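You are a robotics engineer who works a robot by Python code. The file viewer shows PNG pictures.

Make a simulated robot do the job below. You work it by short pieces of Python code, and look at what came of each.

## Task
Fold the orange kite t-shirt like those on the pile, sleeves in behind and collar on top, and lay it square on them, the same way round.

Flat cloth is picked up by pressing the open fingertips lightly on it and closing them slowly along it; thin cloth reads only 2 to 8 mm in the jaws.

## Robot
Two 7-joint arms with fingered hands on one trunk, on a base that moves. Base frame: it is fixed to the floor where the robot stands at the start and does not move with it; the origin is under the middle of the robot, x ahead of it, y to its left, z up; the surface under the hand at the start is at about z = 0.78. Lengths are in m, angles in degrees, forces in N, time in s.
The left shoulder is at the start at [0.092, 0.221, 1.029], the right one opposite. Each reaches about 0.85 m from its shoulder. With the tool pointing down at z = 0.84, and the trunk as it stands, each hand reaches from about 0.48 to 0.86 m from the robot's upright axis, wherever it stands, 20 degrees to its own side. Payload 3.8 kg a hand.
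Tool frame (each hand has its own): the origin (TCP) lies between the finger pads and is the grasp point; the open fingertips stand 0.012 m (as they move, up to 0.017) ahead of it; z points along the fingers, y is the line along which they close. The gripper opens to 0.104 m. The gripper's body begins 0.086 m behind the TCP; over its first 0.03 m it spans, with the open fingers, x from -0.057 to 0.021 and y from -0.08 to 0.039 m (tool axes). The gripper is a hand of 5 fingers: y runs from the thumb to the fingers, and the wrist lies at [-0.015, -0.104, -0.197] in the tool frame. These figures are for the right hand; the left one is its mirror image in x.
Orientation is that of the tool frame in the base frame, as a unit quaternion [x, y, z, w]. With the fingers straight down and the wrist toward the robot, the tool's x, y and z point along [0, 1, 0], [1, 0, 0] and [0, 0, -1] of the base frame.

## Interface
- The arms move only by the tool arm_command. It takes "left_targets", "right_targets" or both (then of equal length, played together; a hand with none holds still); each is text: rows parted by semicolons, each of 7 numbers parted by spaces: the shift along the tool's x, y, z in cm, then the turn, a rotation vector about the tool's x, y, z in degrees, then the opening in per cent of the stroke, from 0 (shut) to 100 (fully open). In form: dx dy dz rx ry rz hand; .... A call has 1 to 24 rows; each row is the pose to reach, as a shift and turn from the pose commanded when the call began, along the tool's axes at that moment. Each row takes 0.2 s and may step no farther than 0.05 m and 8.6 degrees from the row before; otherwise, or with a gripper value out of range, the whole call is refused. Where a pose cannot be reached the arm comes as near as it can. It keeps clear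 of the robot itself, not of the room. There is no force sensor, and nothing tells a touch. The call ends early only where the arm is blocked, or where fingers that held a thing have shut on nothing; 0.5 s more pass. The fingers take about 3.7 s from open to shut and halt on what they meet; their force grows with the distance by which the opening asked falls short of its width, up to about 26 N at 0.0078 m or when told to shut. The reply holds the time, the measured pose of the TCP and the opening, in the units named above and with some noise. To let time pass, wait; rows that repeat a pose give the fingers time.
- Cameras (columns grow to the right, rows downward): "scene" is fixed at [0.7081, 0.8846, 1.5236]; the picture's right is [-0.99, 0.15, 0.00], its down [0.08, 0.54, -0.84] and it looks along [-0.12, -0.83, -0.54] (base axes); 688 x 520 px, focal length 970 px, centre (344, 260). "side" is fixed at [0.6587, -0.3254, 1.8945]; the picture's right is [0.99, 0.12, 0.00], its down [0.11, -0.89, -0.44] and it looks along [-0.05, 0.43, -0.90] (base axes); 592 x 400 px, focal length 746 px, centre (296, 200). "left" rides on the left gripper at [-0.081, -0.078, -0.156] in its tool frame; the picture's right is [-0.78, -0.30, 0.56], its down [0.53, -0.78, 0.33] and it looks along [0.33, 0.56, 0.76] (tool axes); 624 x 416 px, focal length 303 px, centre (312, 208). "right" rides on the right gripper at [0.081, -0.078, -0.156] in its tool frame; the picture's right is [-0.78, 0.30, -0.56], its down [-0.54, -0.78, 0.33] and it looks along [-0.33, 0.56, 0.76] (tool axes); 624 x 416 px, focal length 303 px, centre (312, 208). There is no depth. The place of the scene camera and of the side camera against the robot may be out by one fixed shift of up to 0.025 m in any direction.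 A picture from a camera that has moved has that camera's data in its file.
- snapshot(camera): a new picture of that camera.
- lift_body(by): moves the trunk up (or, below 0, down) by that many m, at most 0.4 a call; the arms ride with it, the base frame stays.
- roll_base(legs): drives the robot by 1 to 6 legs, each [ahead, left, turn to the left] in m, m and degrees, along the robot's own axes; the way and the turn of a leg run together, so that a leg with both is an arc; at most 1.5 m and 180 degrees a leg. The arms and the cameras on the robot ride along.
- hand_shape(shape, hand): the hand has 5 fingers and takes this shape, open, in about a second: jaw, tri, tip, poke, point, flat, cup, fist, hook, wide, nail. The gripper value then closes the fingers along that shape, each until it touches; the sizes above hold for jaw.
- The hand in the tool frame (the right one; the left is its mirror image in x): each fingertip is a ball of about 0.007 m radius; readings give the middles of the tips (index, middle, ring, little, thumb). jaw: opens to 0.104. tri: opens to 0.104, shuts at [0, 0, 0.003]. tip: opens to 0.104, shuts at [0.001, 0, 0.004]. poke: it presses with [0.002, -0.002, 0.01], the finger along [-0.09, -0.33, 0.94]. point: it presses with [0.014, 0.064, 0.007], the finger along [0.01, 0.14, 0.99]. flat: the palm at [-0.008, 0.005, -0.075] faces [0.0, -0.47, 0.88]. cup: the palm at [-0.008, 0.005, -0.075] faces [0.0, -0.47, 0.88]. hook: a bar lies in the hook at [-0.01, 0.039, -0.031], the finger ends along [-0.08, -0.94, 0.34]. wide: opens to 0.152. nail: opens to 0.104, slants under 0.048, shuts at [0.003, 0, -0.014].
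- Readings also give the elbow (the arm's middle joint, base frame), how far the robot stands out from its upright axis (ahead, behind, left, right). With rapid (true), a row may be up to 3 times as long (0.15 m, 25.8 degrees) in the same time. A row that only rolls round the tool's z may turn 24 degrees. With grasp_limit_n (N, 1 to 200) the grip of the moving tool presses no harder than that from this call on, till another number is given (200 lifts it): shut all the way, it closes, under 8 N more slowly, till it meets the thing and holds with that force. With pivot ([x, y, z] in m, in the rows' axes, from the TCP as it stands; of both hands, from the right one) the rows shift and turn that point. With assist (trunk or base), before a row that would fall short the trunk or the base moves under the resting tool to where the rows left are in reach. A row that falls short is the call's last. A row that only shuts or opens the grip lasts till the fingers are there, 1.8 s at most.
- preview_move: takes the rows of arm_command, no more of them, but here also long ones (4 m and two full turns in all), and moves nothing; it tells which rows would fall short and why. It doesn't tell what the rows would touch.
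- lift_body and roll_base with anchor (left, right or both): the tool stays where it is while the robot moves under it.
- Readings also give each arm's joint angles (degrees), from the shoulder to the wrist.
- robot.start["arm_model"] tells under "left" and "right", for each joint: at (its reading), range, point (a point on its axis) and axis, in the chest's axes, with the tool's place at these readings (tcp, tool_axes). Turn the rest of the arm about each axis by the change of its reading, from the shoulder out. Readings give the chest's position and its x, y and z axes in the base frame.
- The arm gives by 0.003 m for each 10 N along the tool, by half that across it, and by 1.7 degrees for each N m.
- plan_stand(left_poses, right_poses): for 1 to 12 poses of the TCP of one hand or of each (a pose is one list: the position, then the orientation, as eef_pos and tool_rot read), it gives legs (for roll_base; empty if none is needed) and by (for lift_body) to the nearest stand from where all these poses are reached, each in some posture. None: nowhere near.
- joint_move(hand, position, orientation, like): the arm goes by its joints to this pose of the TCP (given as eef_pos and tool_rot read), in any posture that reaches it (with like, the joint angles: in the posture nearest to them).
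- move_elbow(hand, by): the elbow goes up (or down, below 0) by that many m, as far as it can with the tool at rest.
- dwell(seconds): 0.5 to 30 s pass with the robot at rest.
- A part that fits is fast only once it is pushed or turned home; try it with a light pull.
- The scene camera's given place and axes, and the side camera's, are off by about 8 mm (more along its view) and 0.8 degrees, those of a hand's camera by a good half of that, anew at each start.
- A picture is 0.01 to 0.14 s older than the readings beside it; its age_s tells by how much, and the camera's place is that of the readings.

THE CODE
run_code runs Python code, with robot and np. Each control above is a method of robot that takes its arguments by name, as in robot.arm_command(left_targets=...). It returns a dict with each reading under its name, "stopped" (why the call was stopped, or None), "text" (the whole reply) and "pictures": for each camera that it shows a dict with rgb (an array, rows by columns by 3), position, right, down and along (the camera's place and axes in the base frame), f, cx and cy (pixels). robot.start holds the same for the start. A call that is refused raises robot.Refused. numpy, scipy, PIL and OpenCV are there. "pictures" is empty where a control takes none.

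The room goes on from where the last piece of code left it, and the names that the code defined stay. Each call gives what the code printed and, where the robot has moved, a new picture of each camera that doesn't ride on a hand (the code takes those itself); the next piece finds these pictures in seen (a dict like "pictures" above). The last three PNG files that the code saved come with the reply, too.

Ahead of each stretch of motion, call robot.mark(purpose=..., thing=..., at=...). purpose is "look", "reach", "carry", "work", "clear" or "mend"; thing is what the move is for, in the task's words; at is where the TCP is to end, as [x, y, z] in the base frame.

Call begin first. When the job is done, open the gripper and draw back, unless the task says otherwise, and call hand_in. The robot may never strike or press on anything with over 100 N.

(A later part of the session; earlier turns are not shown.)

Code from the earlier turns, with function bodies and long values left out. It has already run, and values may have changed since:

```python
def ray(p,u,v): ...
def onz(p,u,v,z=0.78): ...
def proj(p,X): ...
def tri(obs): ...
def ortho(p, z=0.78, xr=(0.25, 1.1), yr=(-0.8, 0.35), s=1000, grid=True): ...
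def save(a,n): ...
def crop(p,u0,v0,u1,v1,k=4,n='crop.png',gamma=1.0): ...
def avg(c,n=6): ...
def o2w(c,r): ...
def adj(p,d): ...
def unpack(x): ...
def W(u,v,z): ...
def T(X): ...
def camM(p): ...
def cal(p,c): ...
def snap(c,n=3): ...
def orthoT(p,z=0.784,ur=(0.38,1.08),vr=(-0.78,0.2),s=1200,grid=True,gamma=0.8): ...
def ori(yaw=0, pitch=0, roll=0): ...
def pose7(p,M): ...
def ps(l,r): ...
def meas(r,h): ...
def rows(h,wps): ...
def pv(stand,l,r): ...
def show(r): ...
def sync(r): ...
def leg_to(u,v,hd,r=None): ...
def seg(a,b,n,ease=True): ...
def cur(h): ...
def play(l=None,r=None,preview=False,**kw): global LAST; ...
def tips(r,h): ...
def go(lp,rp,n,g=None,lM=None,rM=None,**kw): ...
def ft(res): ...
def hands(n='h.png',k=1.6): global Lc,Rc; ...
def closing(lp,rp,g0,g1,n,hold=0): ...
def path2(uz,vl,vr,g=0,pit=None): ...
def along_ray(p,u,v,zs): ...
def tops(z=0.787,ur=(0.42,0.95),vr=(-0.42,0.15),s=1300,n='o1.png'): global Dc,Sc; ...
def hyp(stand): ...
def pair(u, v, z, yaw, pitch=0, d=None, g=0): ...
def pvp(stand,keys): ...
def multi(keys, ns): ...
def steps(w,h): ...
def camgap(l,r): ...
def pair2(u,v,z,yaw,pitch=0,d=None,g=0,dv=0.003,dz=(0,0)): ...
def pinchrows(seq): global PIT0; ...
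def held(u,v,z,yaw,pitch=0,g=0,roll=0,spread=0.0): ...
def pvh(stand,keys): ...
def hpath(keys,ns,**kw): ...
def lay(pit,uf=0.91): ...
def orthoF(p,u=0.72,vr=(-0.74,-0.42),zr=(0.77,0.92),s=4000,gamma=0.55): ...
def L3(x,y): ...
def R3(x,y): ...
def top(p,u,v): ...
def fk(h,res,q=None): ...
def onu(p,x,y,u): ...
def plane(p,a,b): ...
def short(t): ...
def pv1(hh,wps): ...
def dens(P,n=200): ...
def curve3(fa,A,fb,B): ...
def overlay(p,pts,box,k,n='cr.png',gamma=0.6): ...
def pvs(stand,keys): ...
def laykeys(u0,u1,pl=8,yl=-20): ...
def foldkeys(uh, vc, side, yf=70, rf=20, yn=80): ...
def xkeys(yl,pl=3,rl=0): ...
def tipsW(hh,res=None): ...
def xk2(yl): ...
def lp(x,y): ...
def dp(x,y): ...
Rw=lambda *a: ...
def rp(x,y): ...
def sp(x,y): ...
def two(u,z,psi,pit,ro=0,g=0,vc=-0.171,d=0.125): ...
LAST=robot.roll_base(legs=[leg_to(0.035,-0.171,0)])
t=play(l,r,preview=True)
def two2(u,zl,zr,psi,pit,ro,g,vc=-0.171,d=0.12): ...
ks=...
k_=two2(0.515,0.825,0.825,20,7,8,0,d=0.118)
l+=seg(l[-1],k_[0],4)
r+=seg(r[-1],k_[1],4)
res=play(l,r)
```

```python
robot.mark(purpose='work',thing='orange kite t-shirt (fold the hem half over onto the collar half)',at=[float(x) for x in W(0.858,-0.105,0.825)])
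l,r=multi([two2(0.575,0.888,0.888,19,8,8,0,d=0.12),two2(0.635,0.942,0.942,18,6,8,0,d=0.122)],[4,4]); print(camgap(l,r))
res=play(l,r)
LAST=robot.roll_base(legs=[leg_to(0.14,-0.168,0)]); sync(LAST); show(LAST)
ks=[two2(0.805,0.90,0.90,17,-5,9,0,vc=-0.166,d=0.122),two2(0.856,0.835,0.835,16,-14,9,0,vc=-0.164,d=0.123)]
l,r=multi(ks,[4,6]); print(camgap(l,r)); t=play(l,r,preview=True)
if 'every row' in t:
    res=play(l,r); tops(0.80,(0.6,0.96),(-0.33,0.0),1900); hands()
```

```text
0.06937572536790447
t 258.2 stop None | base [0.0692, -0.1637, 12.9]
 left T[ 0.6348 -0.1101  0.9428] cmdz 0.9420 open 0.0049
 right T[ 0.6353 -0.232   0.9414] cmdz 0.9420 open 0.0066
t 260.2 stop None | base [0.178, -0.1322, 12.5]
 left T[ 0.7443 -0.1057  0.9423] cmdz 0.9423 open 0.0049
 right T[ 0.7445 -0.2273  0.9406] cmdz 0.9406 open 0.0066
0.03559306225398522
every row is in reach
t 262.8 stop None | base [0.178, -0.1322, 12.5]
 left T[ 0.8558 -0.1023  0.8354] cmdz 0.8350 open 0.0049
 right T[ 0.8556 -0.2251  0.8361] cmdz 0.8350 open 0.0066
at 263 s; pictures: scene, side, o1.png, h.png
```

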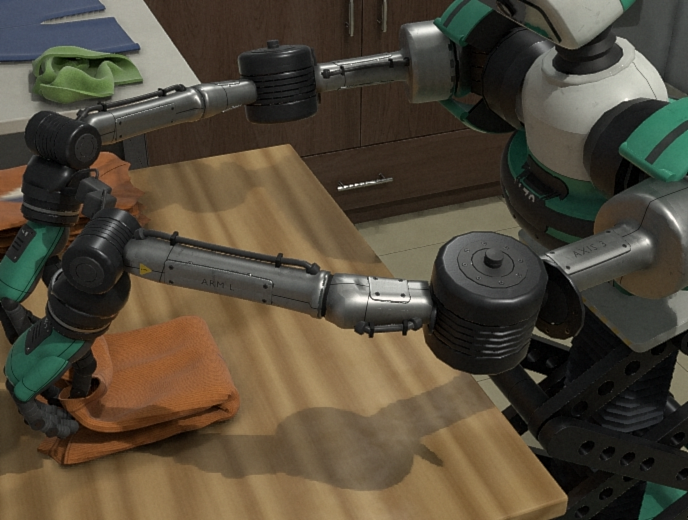

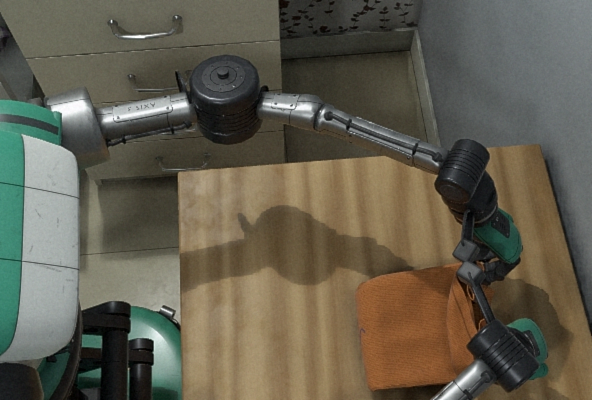

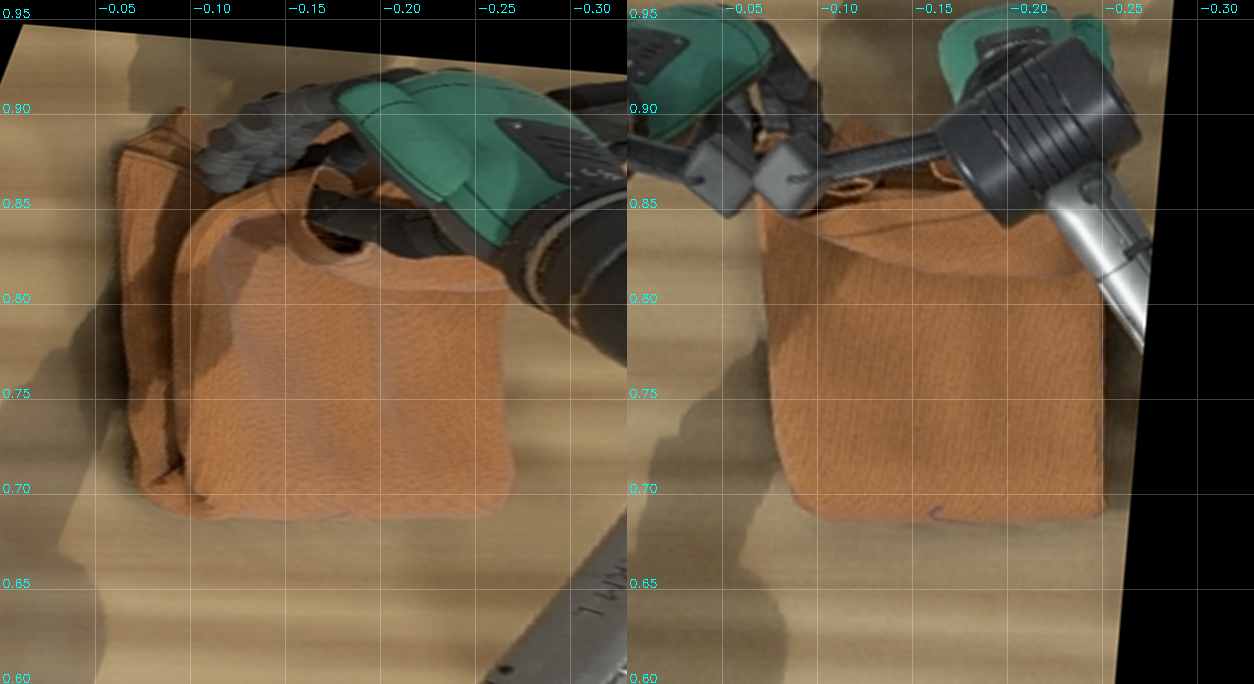

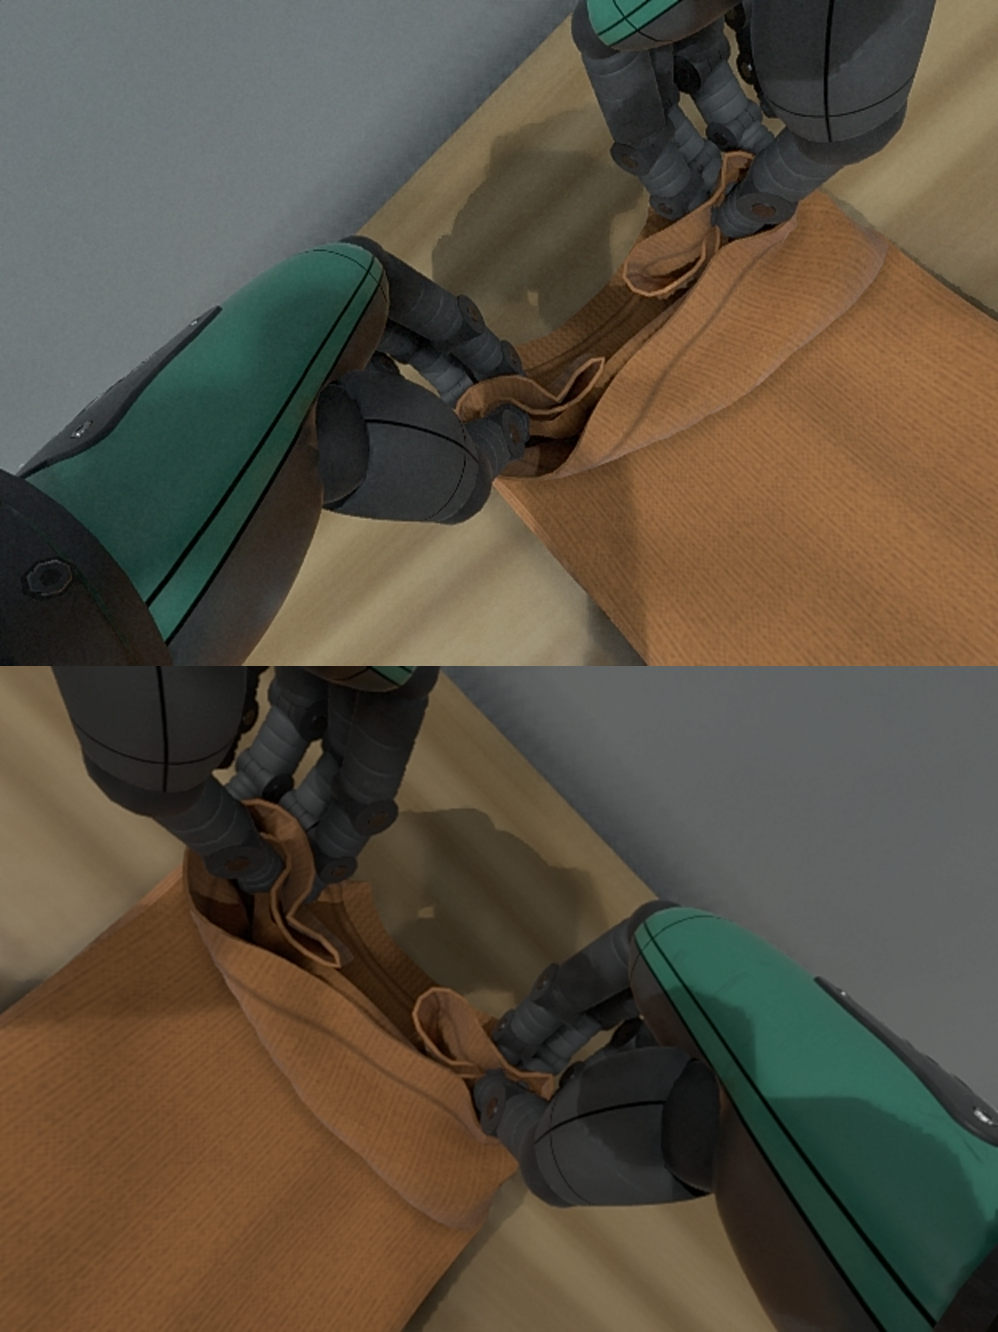

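```python
vc=-0.1645
ks=[two2(0.866,0.817,0.817,15,-5,12,0,vc=vc,d=0.126),two2(0.876,0.814,0.814,14,-4,12,19,vc=vc,d=0.124),two2(0.888,0.810,0.810,14,-3.5,12,39,vc=vc,d=0.122)]
l,r=multi(ks,[3,4,4]); print([round(camgap([a],[b]),3) for a,b in zip(l,r)]); t=play(l,r,preview=True)
if 'every row' in t:
    robot.mark(purpose='reach',thing='orange kite t-shirt (open end, all layers)',at=[float(x) for x in W(0.888,-0.103,0.793)])
    res=play(l,r); ft(res); hands()
```

```text
[np.float64(0.047), np.float64(0.058), np.float64(0.068), np.float64(0.068), np.float64(0.067), np.float64(0.066), np.float64(0.065), np.float64(0.065), np.float64(0.064), np.float64(0.064), np.float64(0.064)]
every row is in reach
t 265.5 stop None | base [0.178, -0.1322, 12.5]
 left T[ 0.8873 -0.1028  0.8104] cmdz 0.8100 open 0.0392
 right T[ 0.8875 -0.225   0.8099] cmdz 0.8100 open 0.0388
left [[-0.0053, 0.0274, 0.0036], [0.0106, 0.0269, 0.0037], [0.0276, 0.0279, 0.0005], [0.0424, 0.0294, -0.0122], [0.0, -0.028, 0.0031]] tipz [0.8064 0.803  0.8026 0.8118 0.809 ]
right [[0.0064, 0.0281, 0.0028], [-0.0115, 0.0274, 0.0041], [-0.0282, 0.0281, 0.0018], [-0.0417, 0.0285, -0.0122], [-0.0007, -0.0279, 0.0029]] tipz [0.8066 0.8017 0.8005 0.8114 0.8088]
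at 265 s; pictures: scene, side, h.png
```

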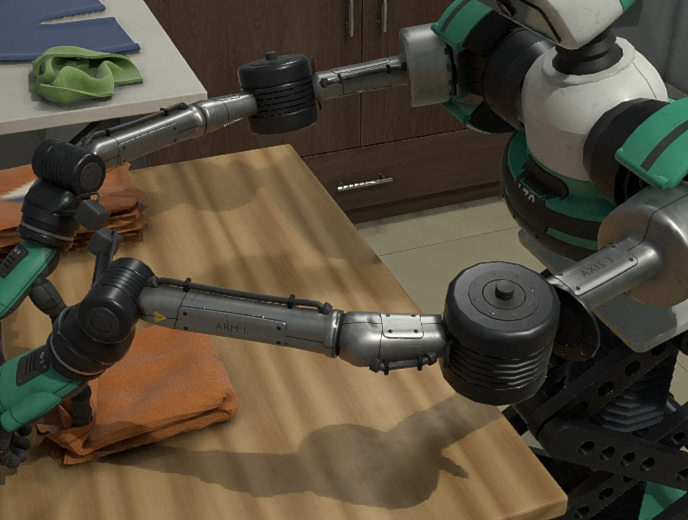

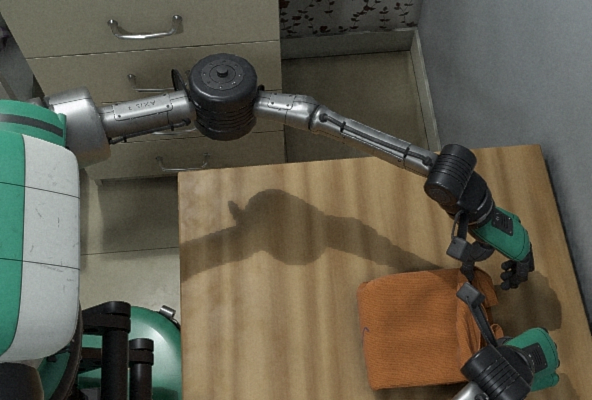

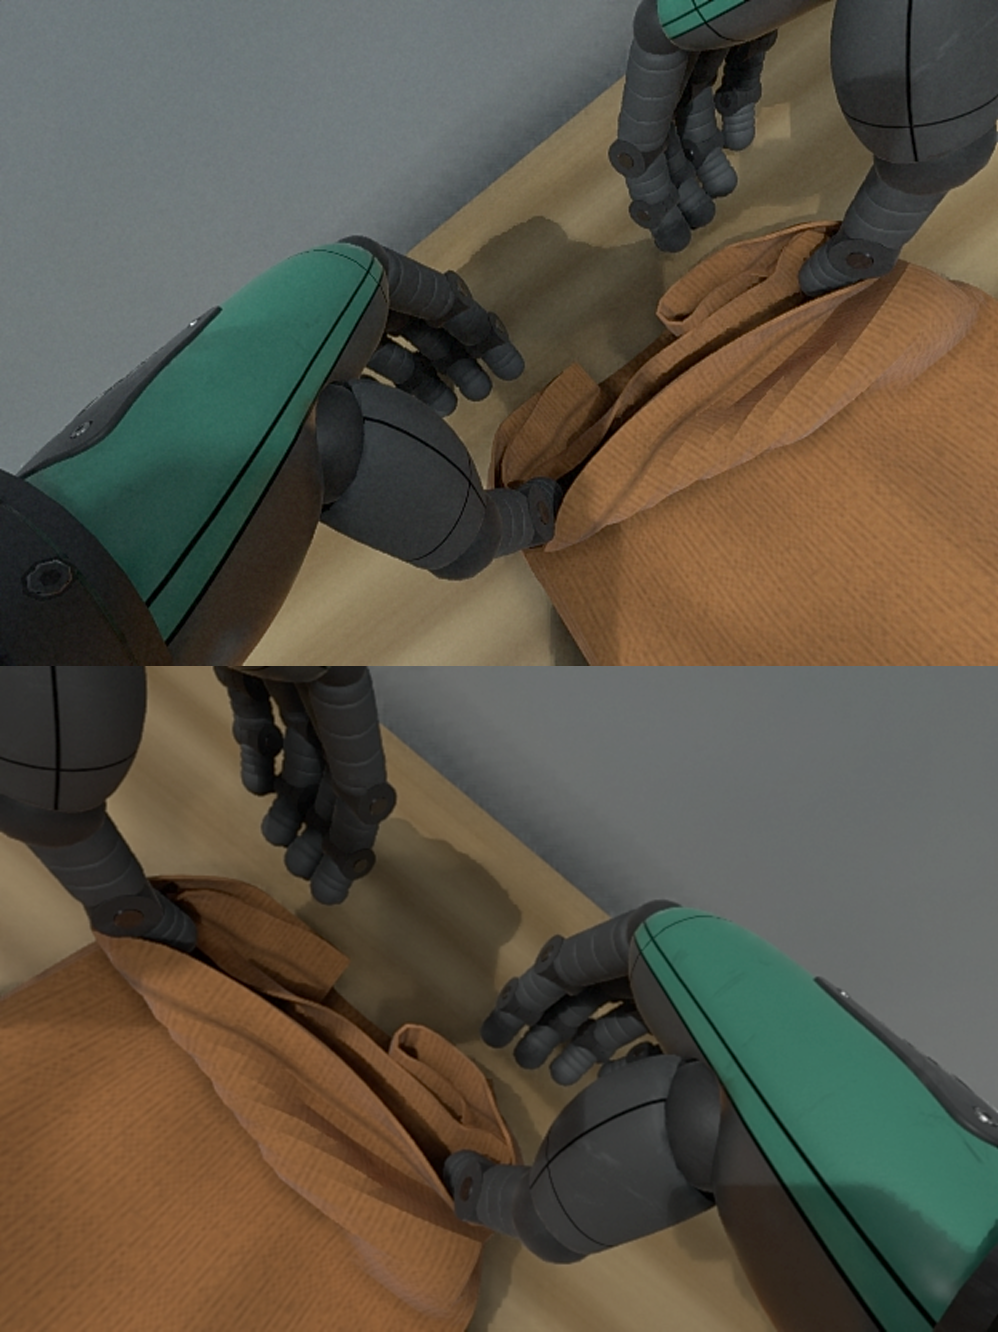

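```python
l,r=multi([two2(0.887,0.7932,0.7938,14,-2.5,11.5,39,vc=vc,d=0.122)],[4])
res=play(l,r); ft(res); hands(k=2.0); Sc=snap('scene'); crop(Sc,0,380,130,490,9,'s.png',0.6)
```

```text
t 266.8 stop None | base [0.178, -0.1322, 12.5]
 left T[ 0.8868 -0.1035  0.7937] cmdz 0.7932 open 0.0395
 right T[ 0.8865 -0.2252  0.7947] cmdz 0.7938 open 0.0388
left [[-0.0053, 0.0274, 0.0036], [0.0106, 0.0269, 0.0037], [0.0276, 0.0279, 0.0005], [0.0424, 0.0294, -0.0122], [0.0, -0.028, 0.0031]] tipz [0.7902 0.7868 0.7865 0.7958 0.7918]
right [[0.0064, 0.0281, 0.0028], [-0.0115, 0.0274, 0.0041], [-0.0282, 0.0281, 0.0018], [-0.0417, 0.0285, -0.0122], [0.0001, -0.028, 0.0024]] tipz [0.792  0.7871 0.7859 0.7968 0.7937]
at 267 s; pictures: scene, side, h.png, s.png
```

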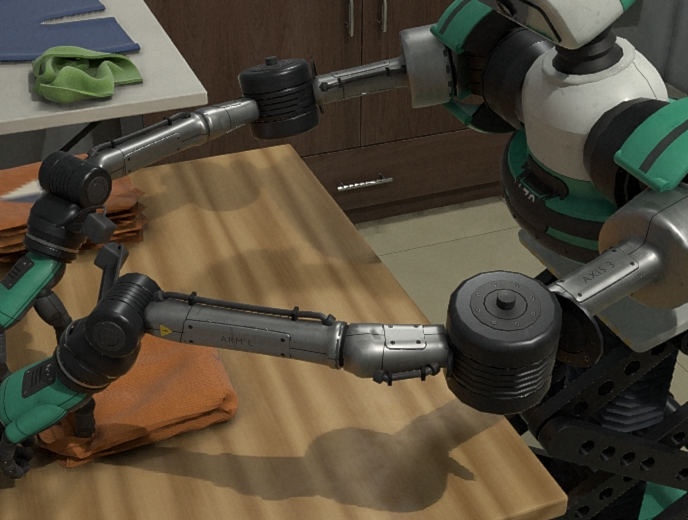

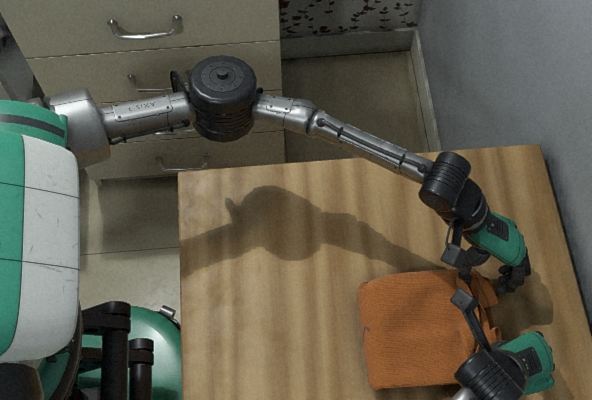

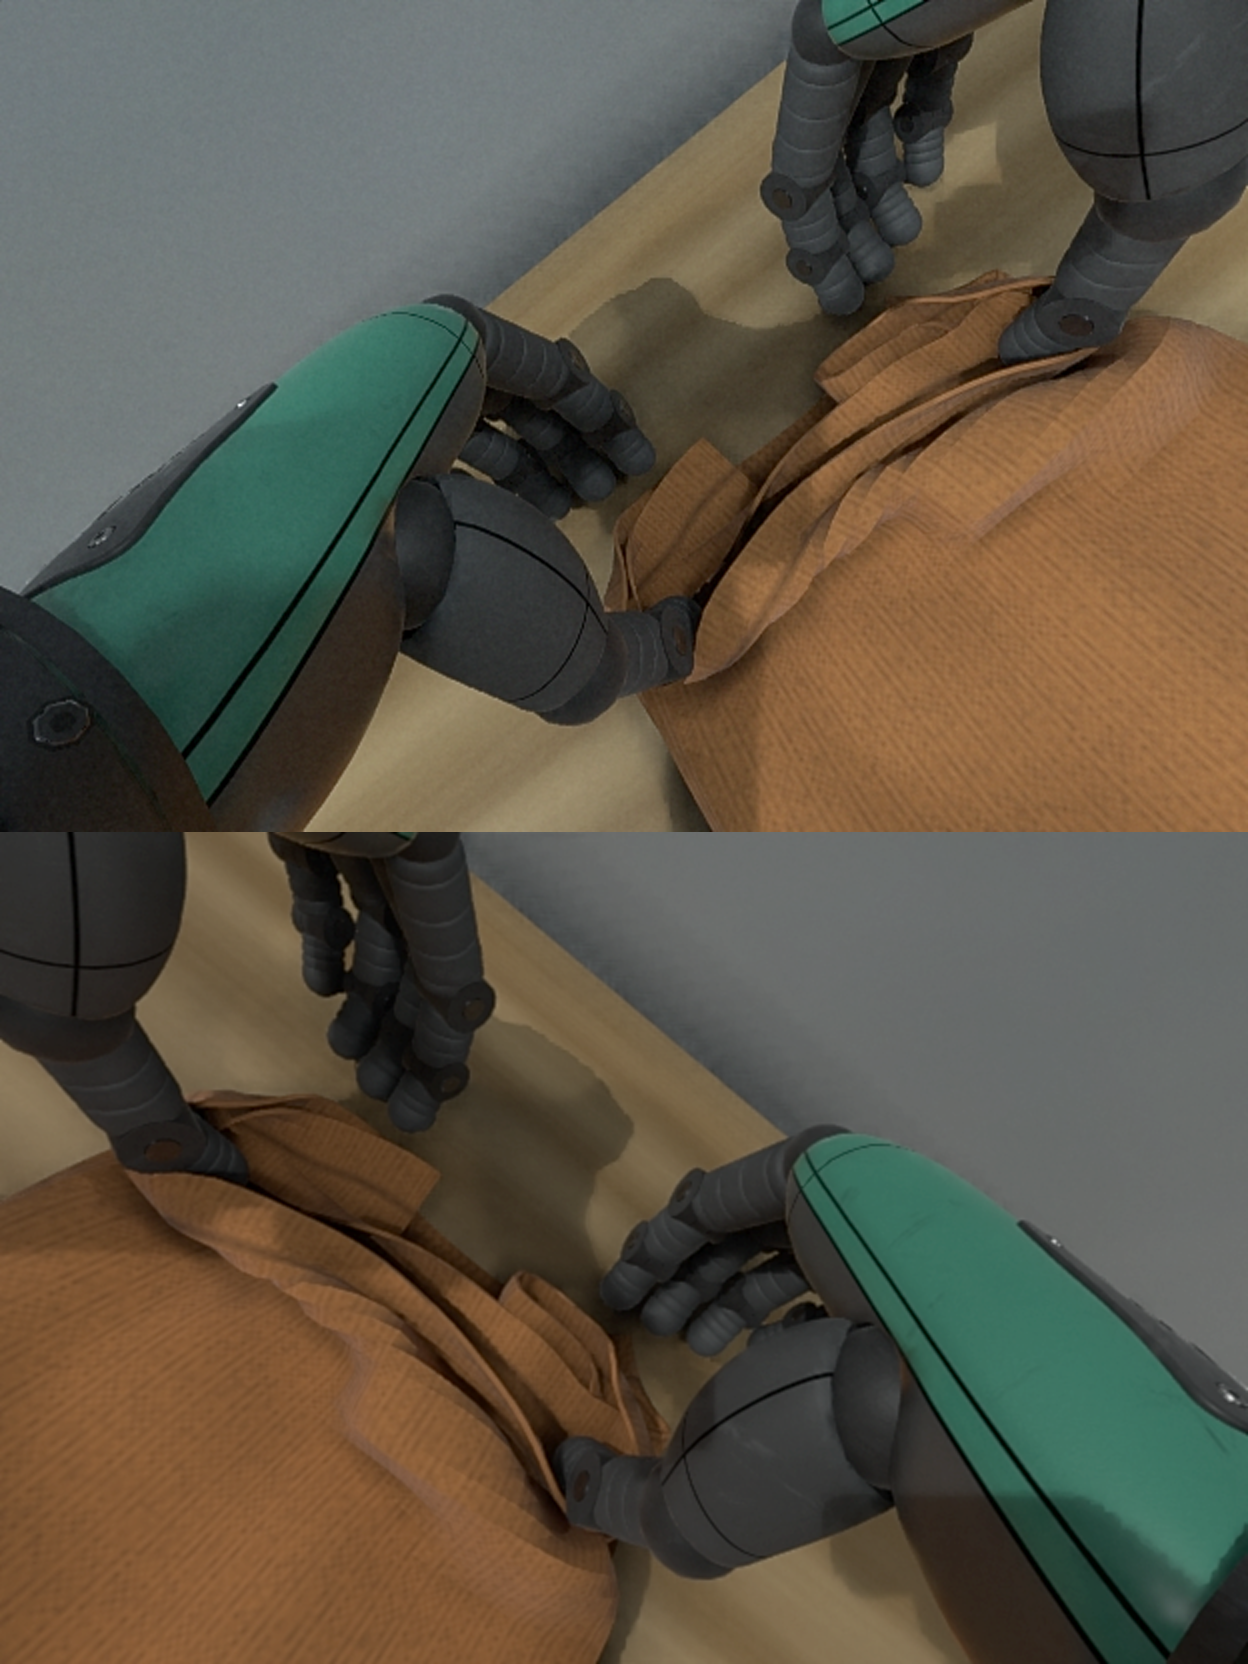

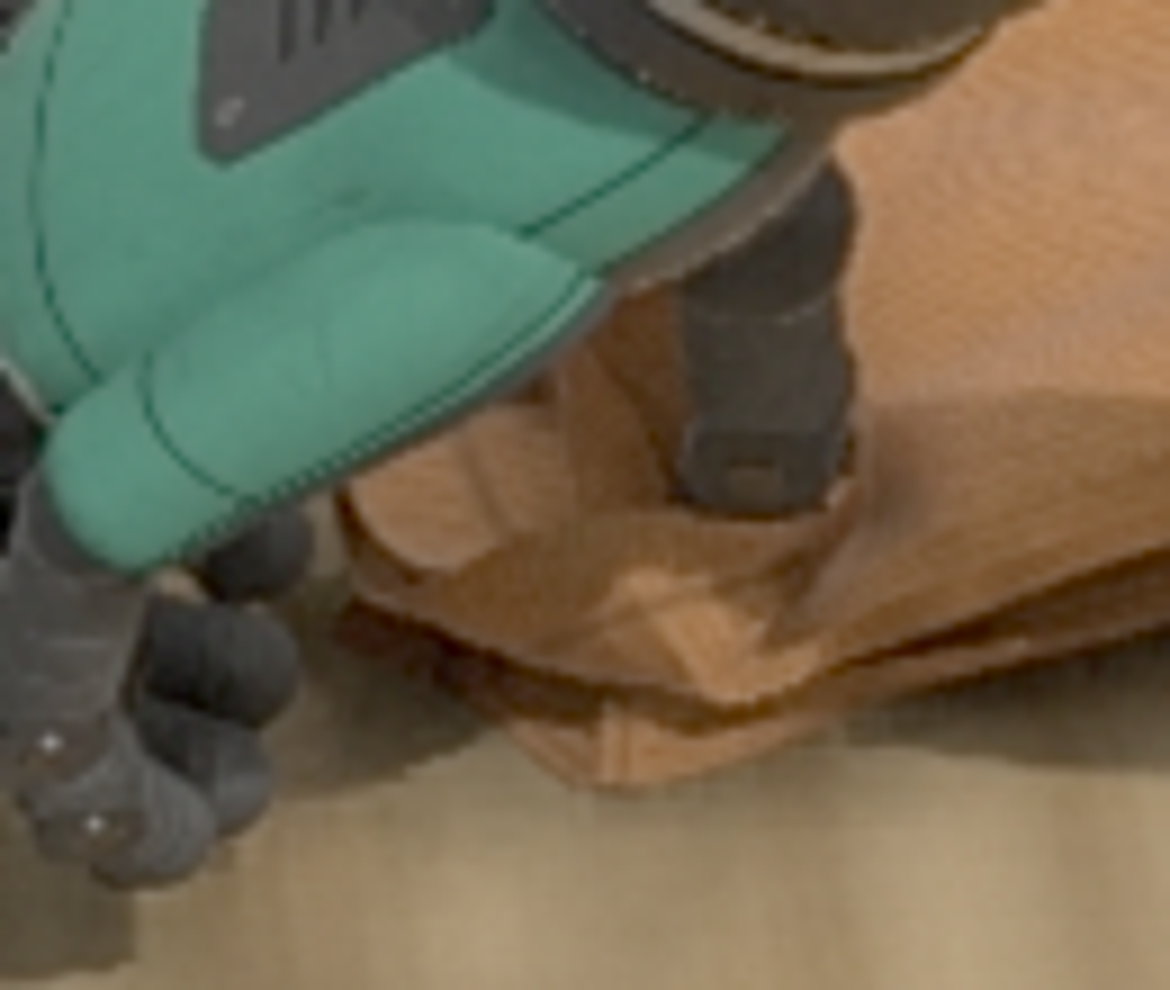

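```python
ks=[two2(0.885,0.7917,0.7924,14,-3,11.5,32,vc=vc,d=0.123),two2(0.880,0.7915,0.7922,14,-2,11.5,16,vc=vc,d=0.125),two2(0.877,0.792,0.7927,14,2,11.5,0,vc=vc,d=0.126)]
l,r=multi(ks,[3,6,6]); l+=[l[-1]]*2; r+=[r[-1]]*2
k_=two2(0.862,0.835,0.835,14,0,11.5,0,vc=vc,d=0.126); l+=seg(l[-1],k_[0],5); r+=seg(r[-1],k_[1],5)
print(camgap(l,r))
res=play(l,r); ft(res); hands(); Sc=snap('scene'); crop(Sc,0,300,260,490,5,'s.png',0.6)
```

```text
0.06255406969714647
t 272.0 stop None | base [0.178, -0.1322, 12.5]
 left T[ 0.8615 -0.1017  0.8355] cmdz 0.8350 open 0.0021
 right T[ 0.8615 -0.2272  0.8357] cmdz 0.8350 open 0.0003
left [[-0.0086, 0.0044, 0.0023], [0.0122, 0.0124, 0.005], [0.0282, 0.0039, 0.001], [0.0425, 0.006, -0.0119], [0.0012, 0.0085, -0.0031]] tipz [0.835  0.8282 0.8289 0.8386 0.8383]
right [[0.0146, 0.0082, 0.0046], [-0.0123, 0.0056, 0.003], [-0.0276, 0.0029, 0.0006], [-0.0417, 0.0048, -0.0124], [0.0025, 0.0025, -0.0011]] tipz [0.8341 0.8303 0.8296 0.8396 0.8373]
at 273 s; pictures: scene, side, h.png, s.png
```

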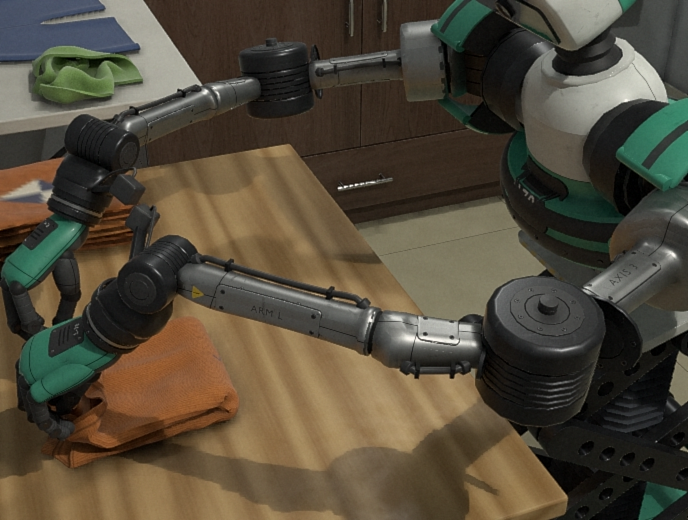

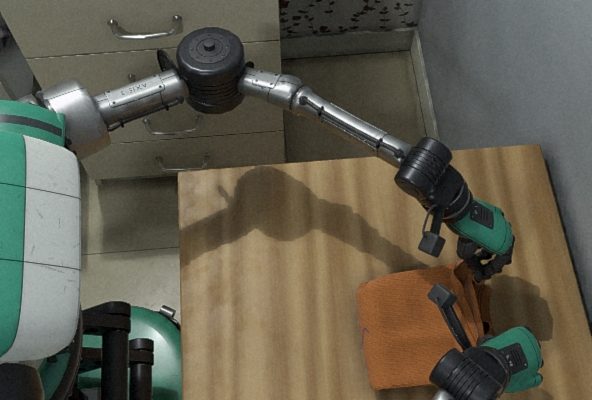

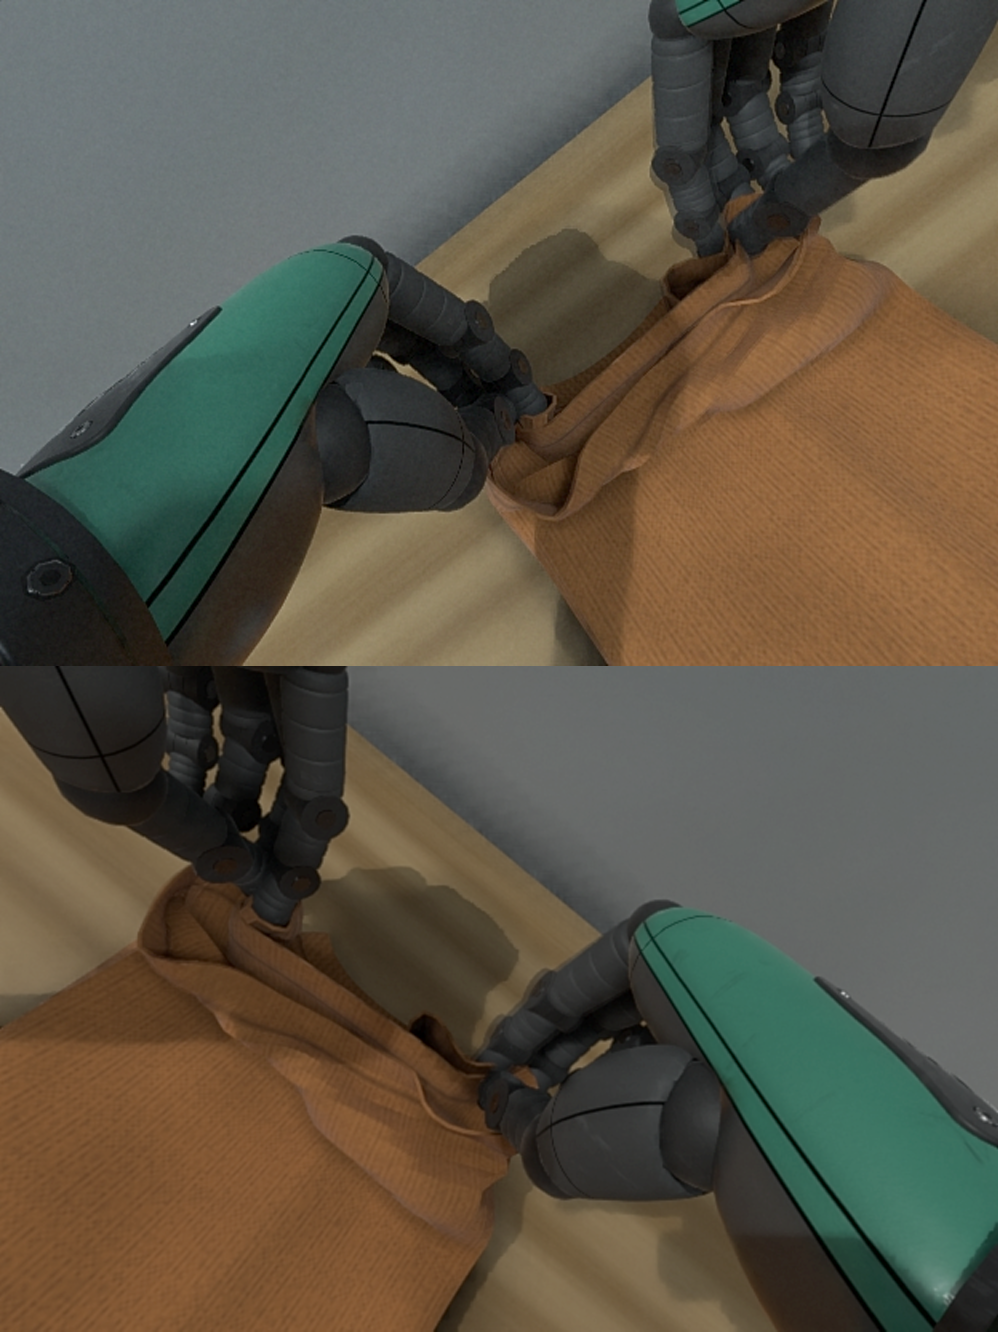

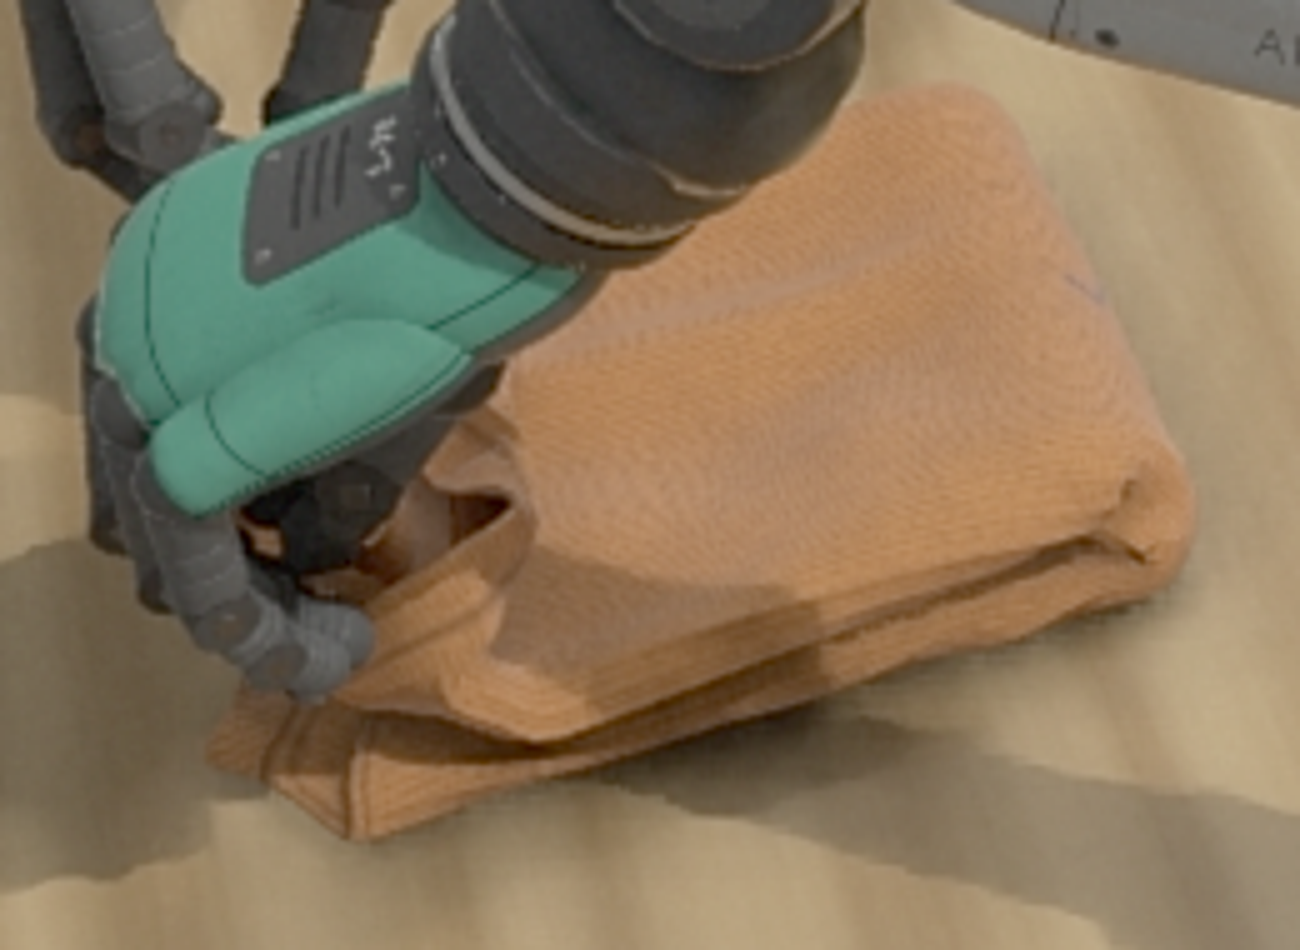

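```python
robot.mark(purpose='mend',thing='orange kite t-shirt (open end; the pinch missed the collar layer)',at=[float(x) for x in W(0.862,-0.104,0.79)])
ks=[two2(0.857,0.812,0.812,16,-2,11,0,vc=vc,d=0.125),two2(0.858,0.814,0.814,17,-2,10.5,16,vc=vc,d=0.124),two2(0.861,0.832,0.832,19,-1.5,10,32,vc=vc,d=0.122),two2(0.861,0.828,0.828,20,-1.5,9,44,vc=vc,d=0.121)]
l,r=multi(ks,[3,4,4,3]); print([round(float(camgap([a],[b])),3) for a,b in zip(l,r)]); t=play(l,r,preview=True)
if 'every row' in t:
    res=play(l,r); ft(res); hands(); Sc=snap('scene'); crop(Sc,0,300,260,490,5,'s.png',0.6)
```

```text
[0.07, 0.069, 0.069, 0.069, 0.069, 0.068, 0.068, 0.069, 0.069, 0.07, 0.07, 0.069, 0.068, 0.067]
every row is in reach
t 276.3 stop None | base [0.178, -0.1322, 12.5]
 left T[ 0.8607 -0.1039  0.8286] cmdz 0.8280 open 0.0437
 right T[ 0.8611 -0.2248  0.8284] cmdz 0.8280 open 0.0441
left [[-0.006, 0.0294, 0.0041], [0.011, 0.0303, 0.0039], [0.0275, 0.0307, -0.0001], [0.0429, 0.0323, -0.0123], [0.0006, -0.0302, 0.0026]] tipz [0.8247 0.8223 0.8236 0.8332 0.8267]
right [[0.0057, 0.0302, 0.0039], [-0.0112, 0.0298, 0.0049], [-0.0277, 0.0302, -0.0003], [-0.0418, 0.0319, -0.0117], [-0.0003, -0.0304, 0.0031]] tipz [0.8247 0.8211 0.8235 0.8325 0.826 ]
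at 276 s; pictures: scene, side, h.png, s.png
```

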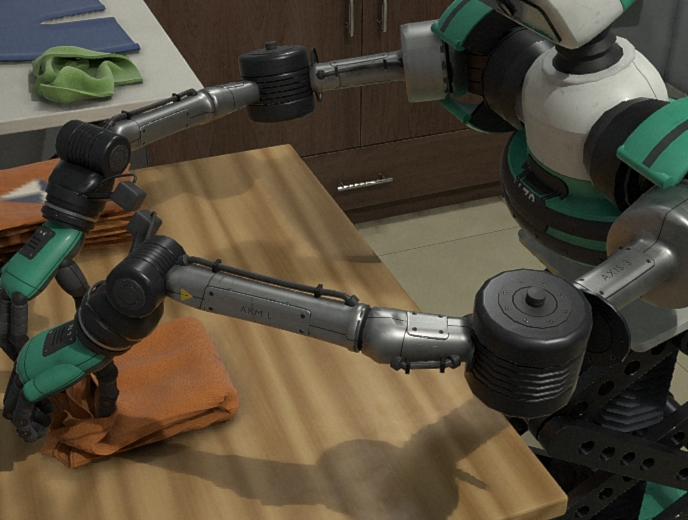

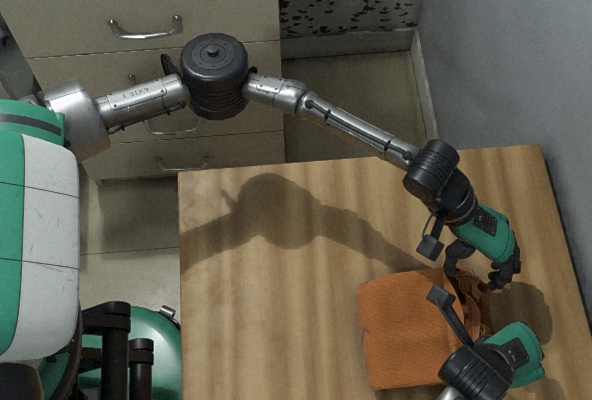

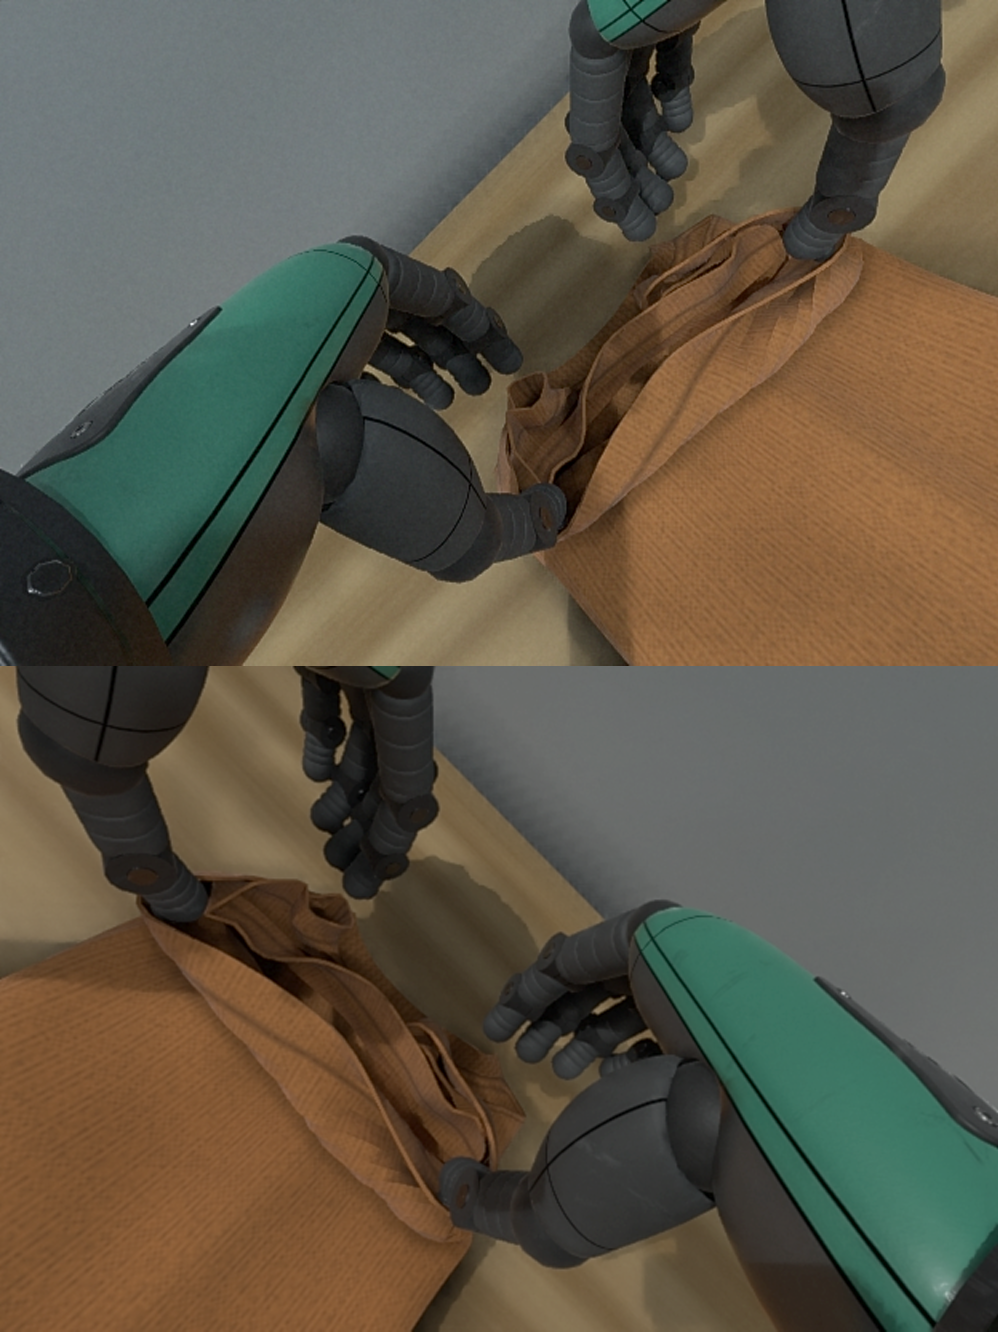

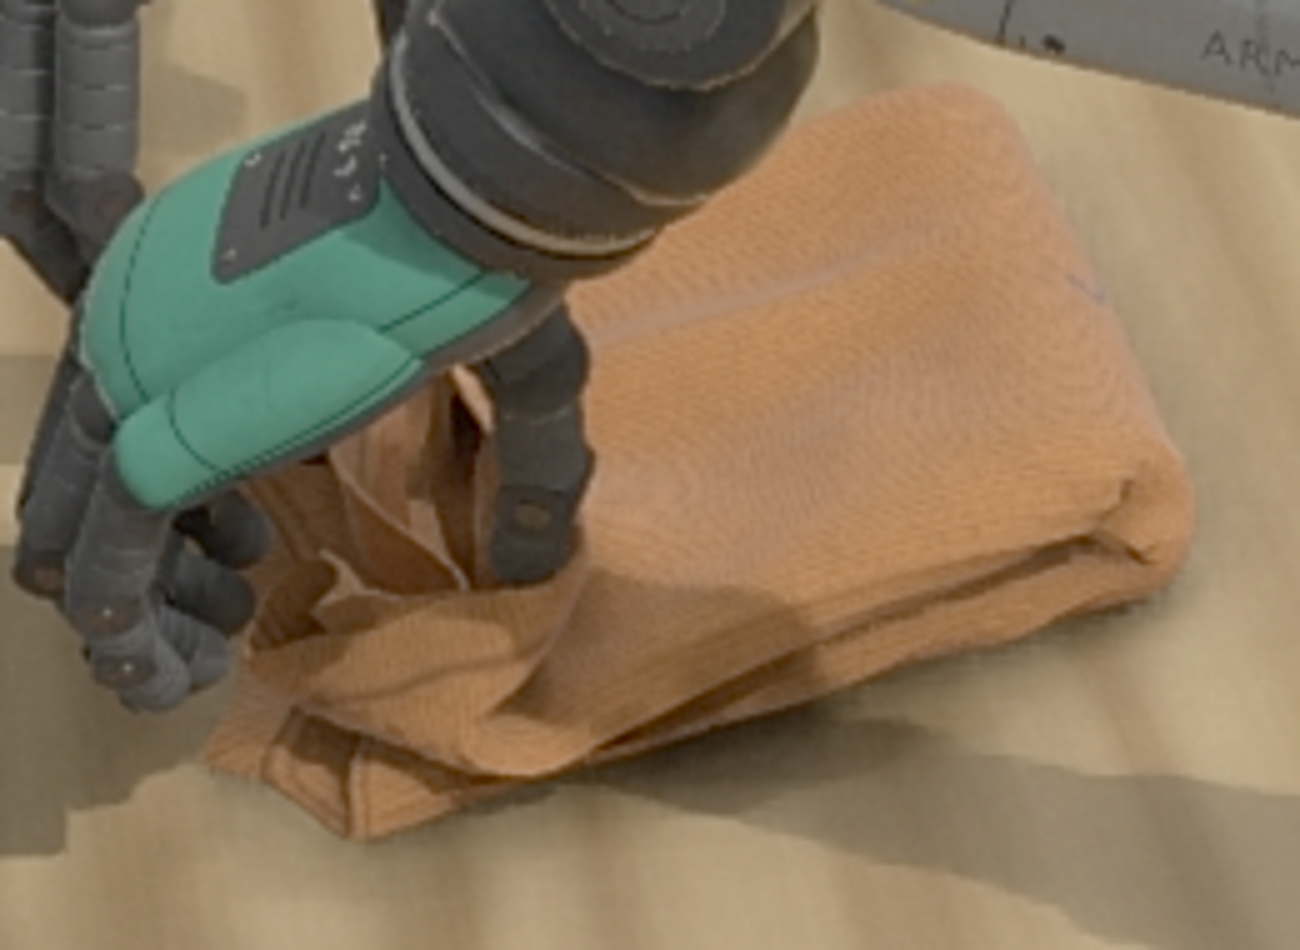

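```python
ks=[two2(0.856,0.848,0.848,20,-1.5,9,44,vc=vc,d=0.12),two2(0.826,0.840,0.840,20,-1.5,9,44,vc=vc,d=0.118),two2(0.826,0.816,0.816,20,-1.5,9,44,vc=vc,d=0.118),two2(0.860,0.810,0.810,20,-1.5,9,44,vc=vc,d=0.118)]
l,r=multi(ks,[2,3,3,5]); print(camgap(l,r)); t=play(l,r,preview=True)
if 'every row' in t:
    res=play(l,r); ft(res); hands(); Sc=snap('scene'); crop(Sc,0,300,260,490,5,'s.png',0.6)
```

```text
0.06385910792497049
every row is in reach
t 279.4 stop None | base [0.178, -0.1322, 12.5]
 left T[ 0.8598 -0.1048  0.8103] cmdz 0.8100 open 0.0437
 right T[ 0.8594 -0.2232  0.811 ] cmdz 0.8100 open 0.0444
left [[-0.006, 0.0294, 0.0041], [0.011, 0.0303, 0.0039], [0.0275, 0.0307, -0.0001], [0.0429, 0.0323, -0.0123], [0.0006, -0.0302, 0.0026]] tipz [0.8064 0.8039 0.8053 0.815  0.8085]
right [[0.0057, 0.0302, 0.0039], [-0.0112, 0.0298, 0.0049], [-0.0277, 0.0302, -0.0003], [-0.0418, 0.0319, -0.0117], [-0.0003, -0.0311, 0.0027]] tipz [0.8072 0.8036 0.8061 0.8152 0.8092]
at 280 s; pictures: scene, side, h.png, s.png
```

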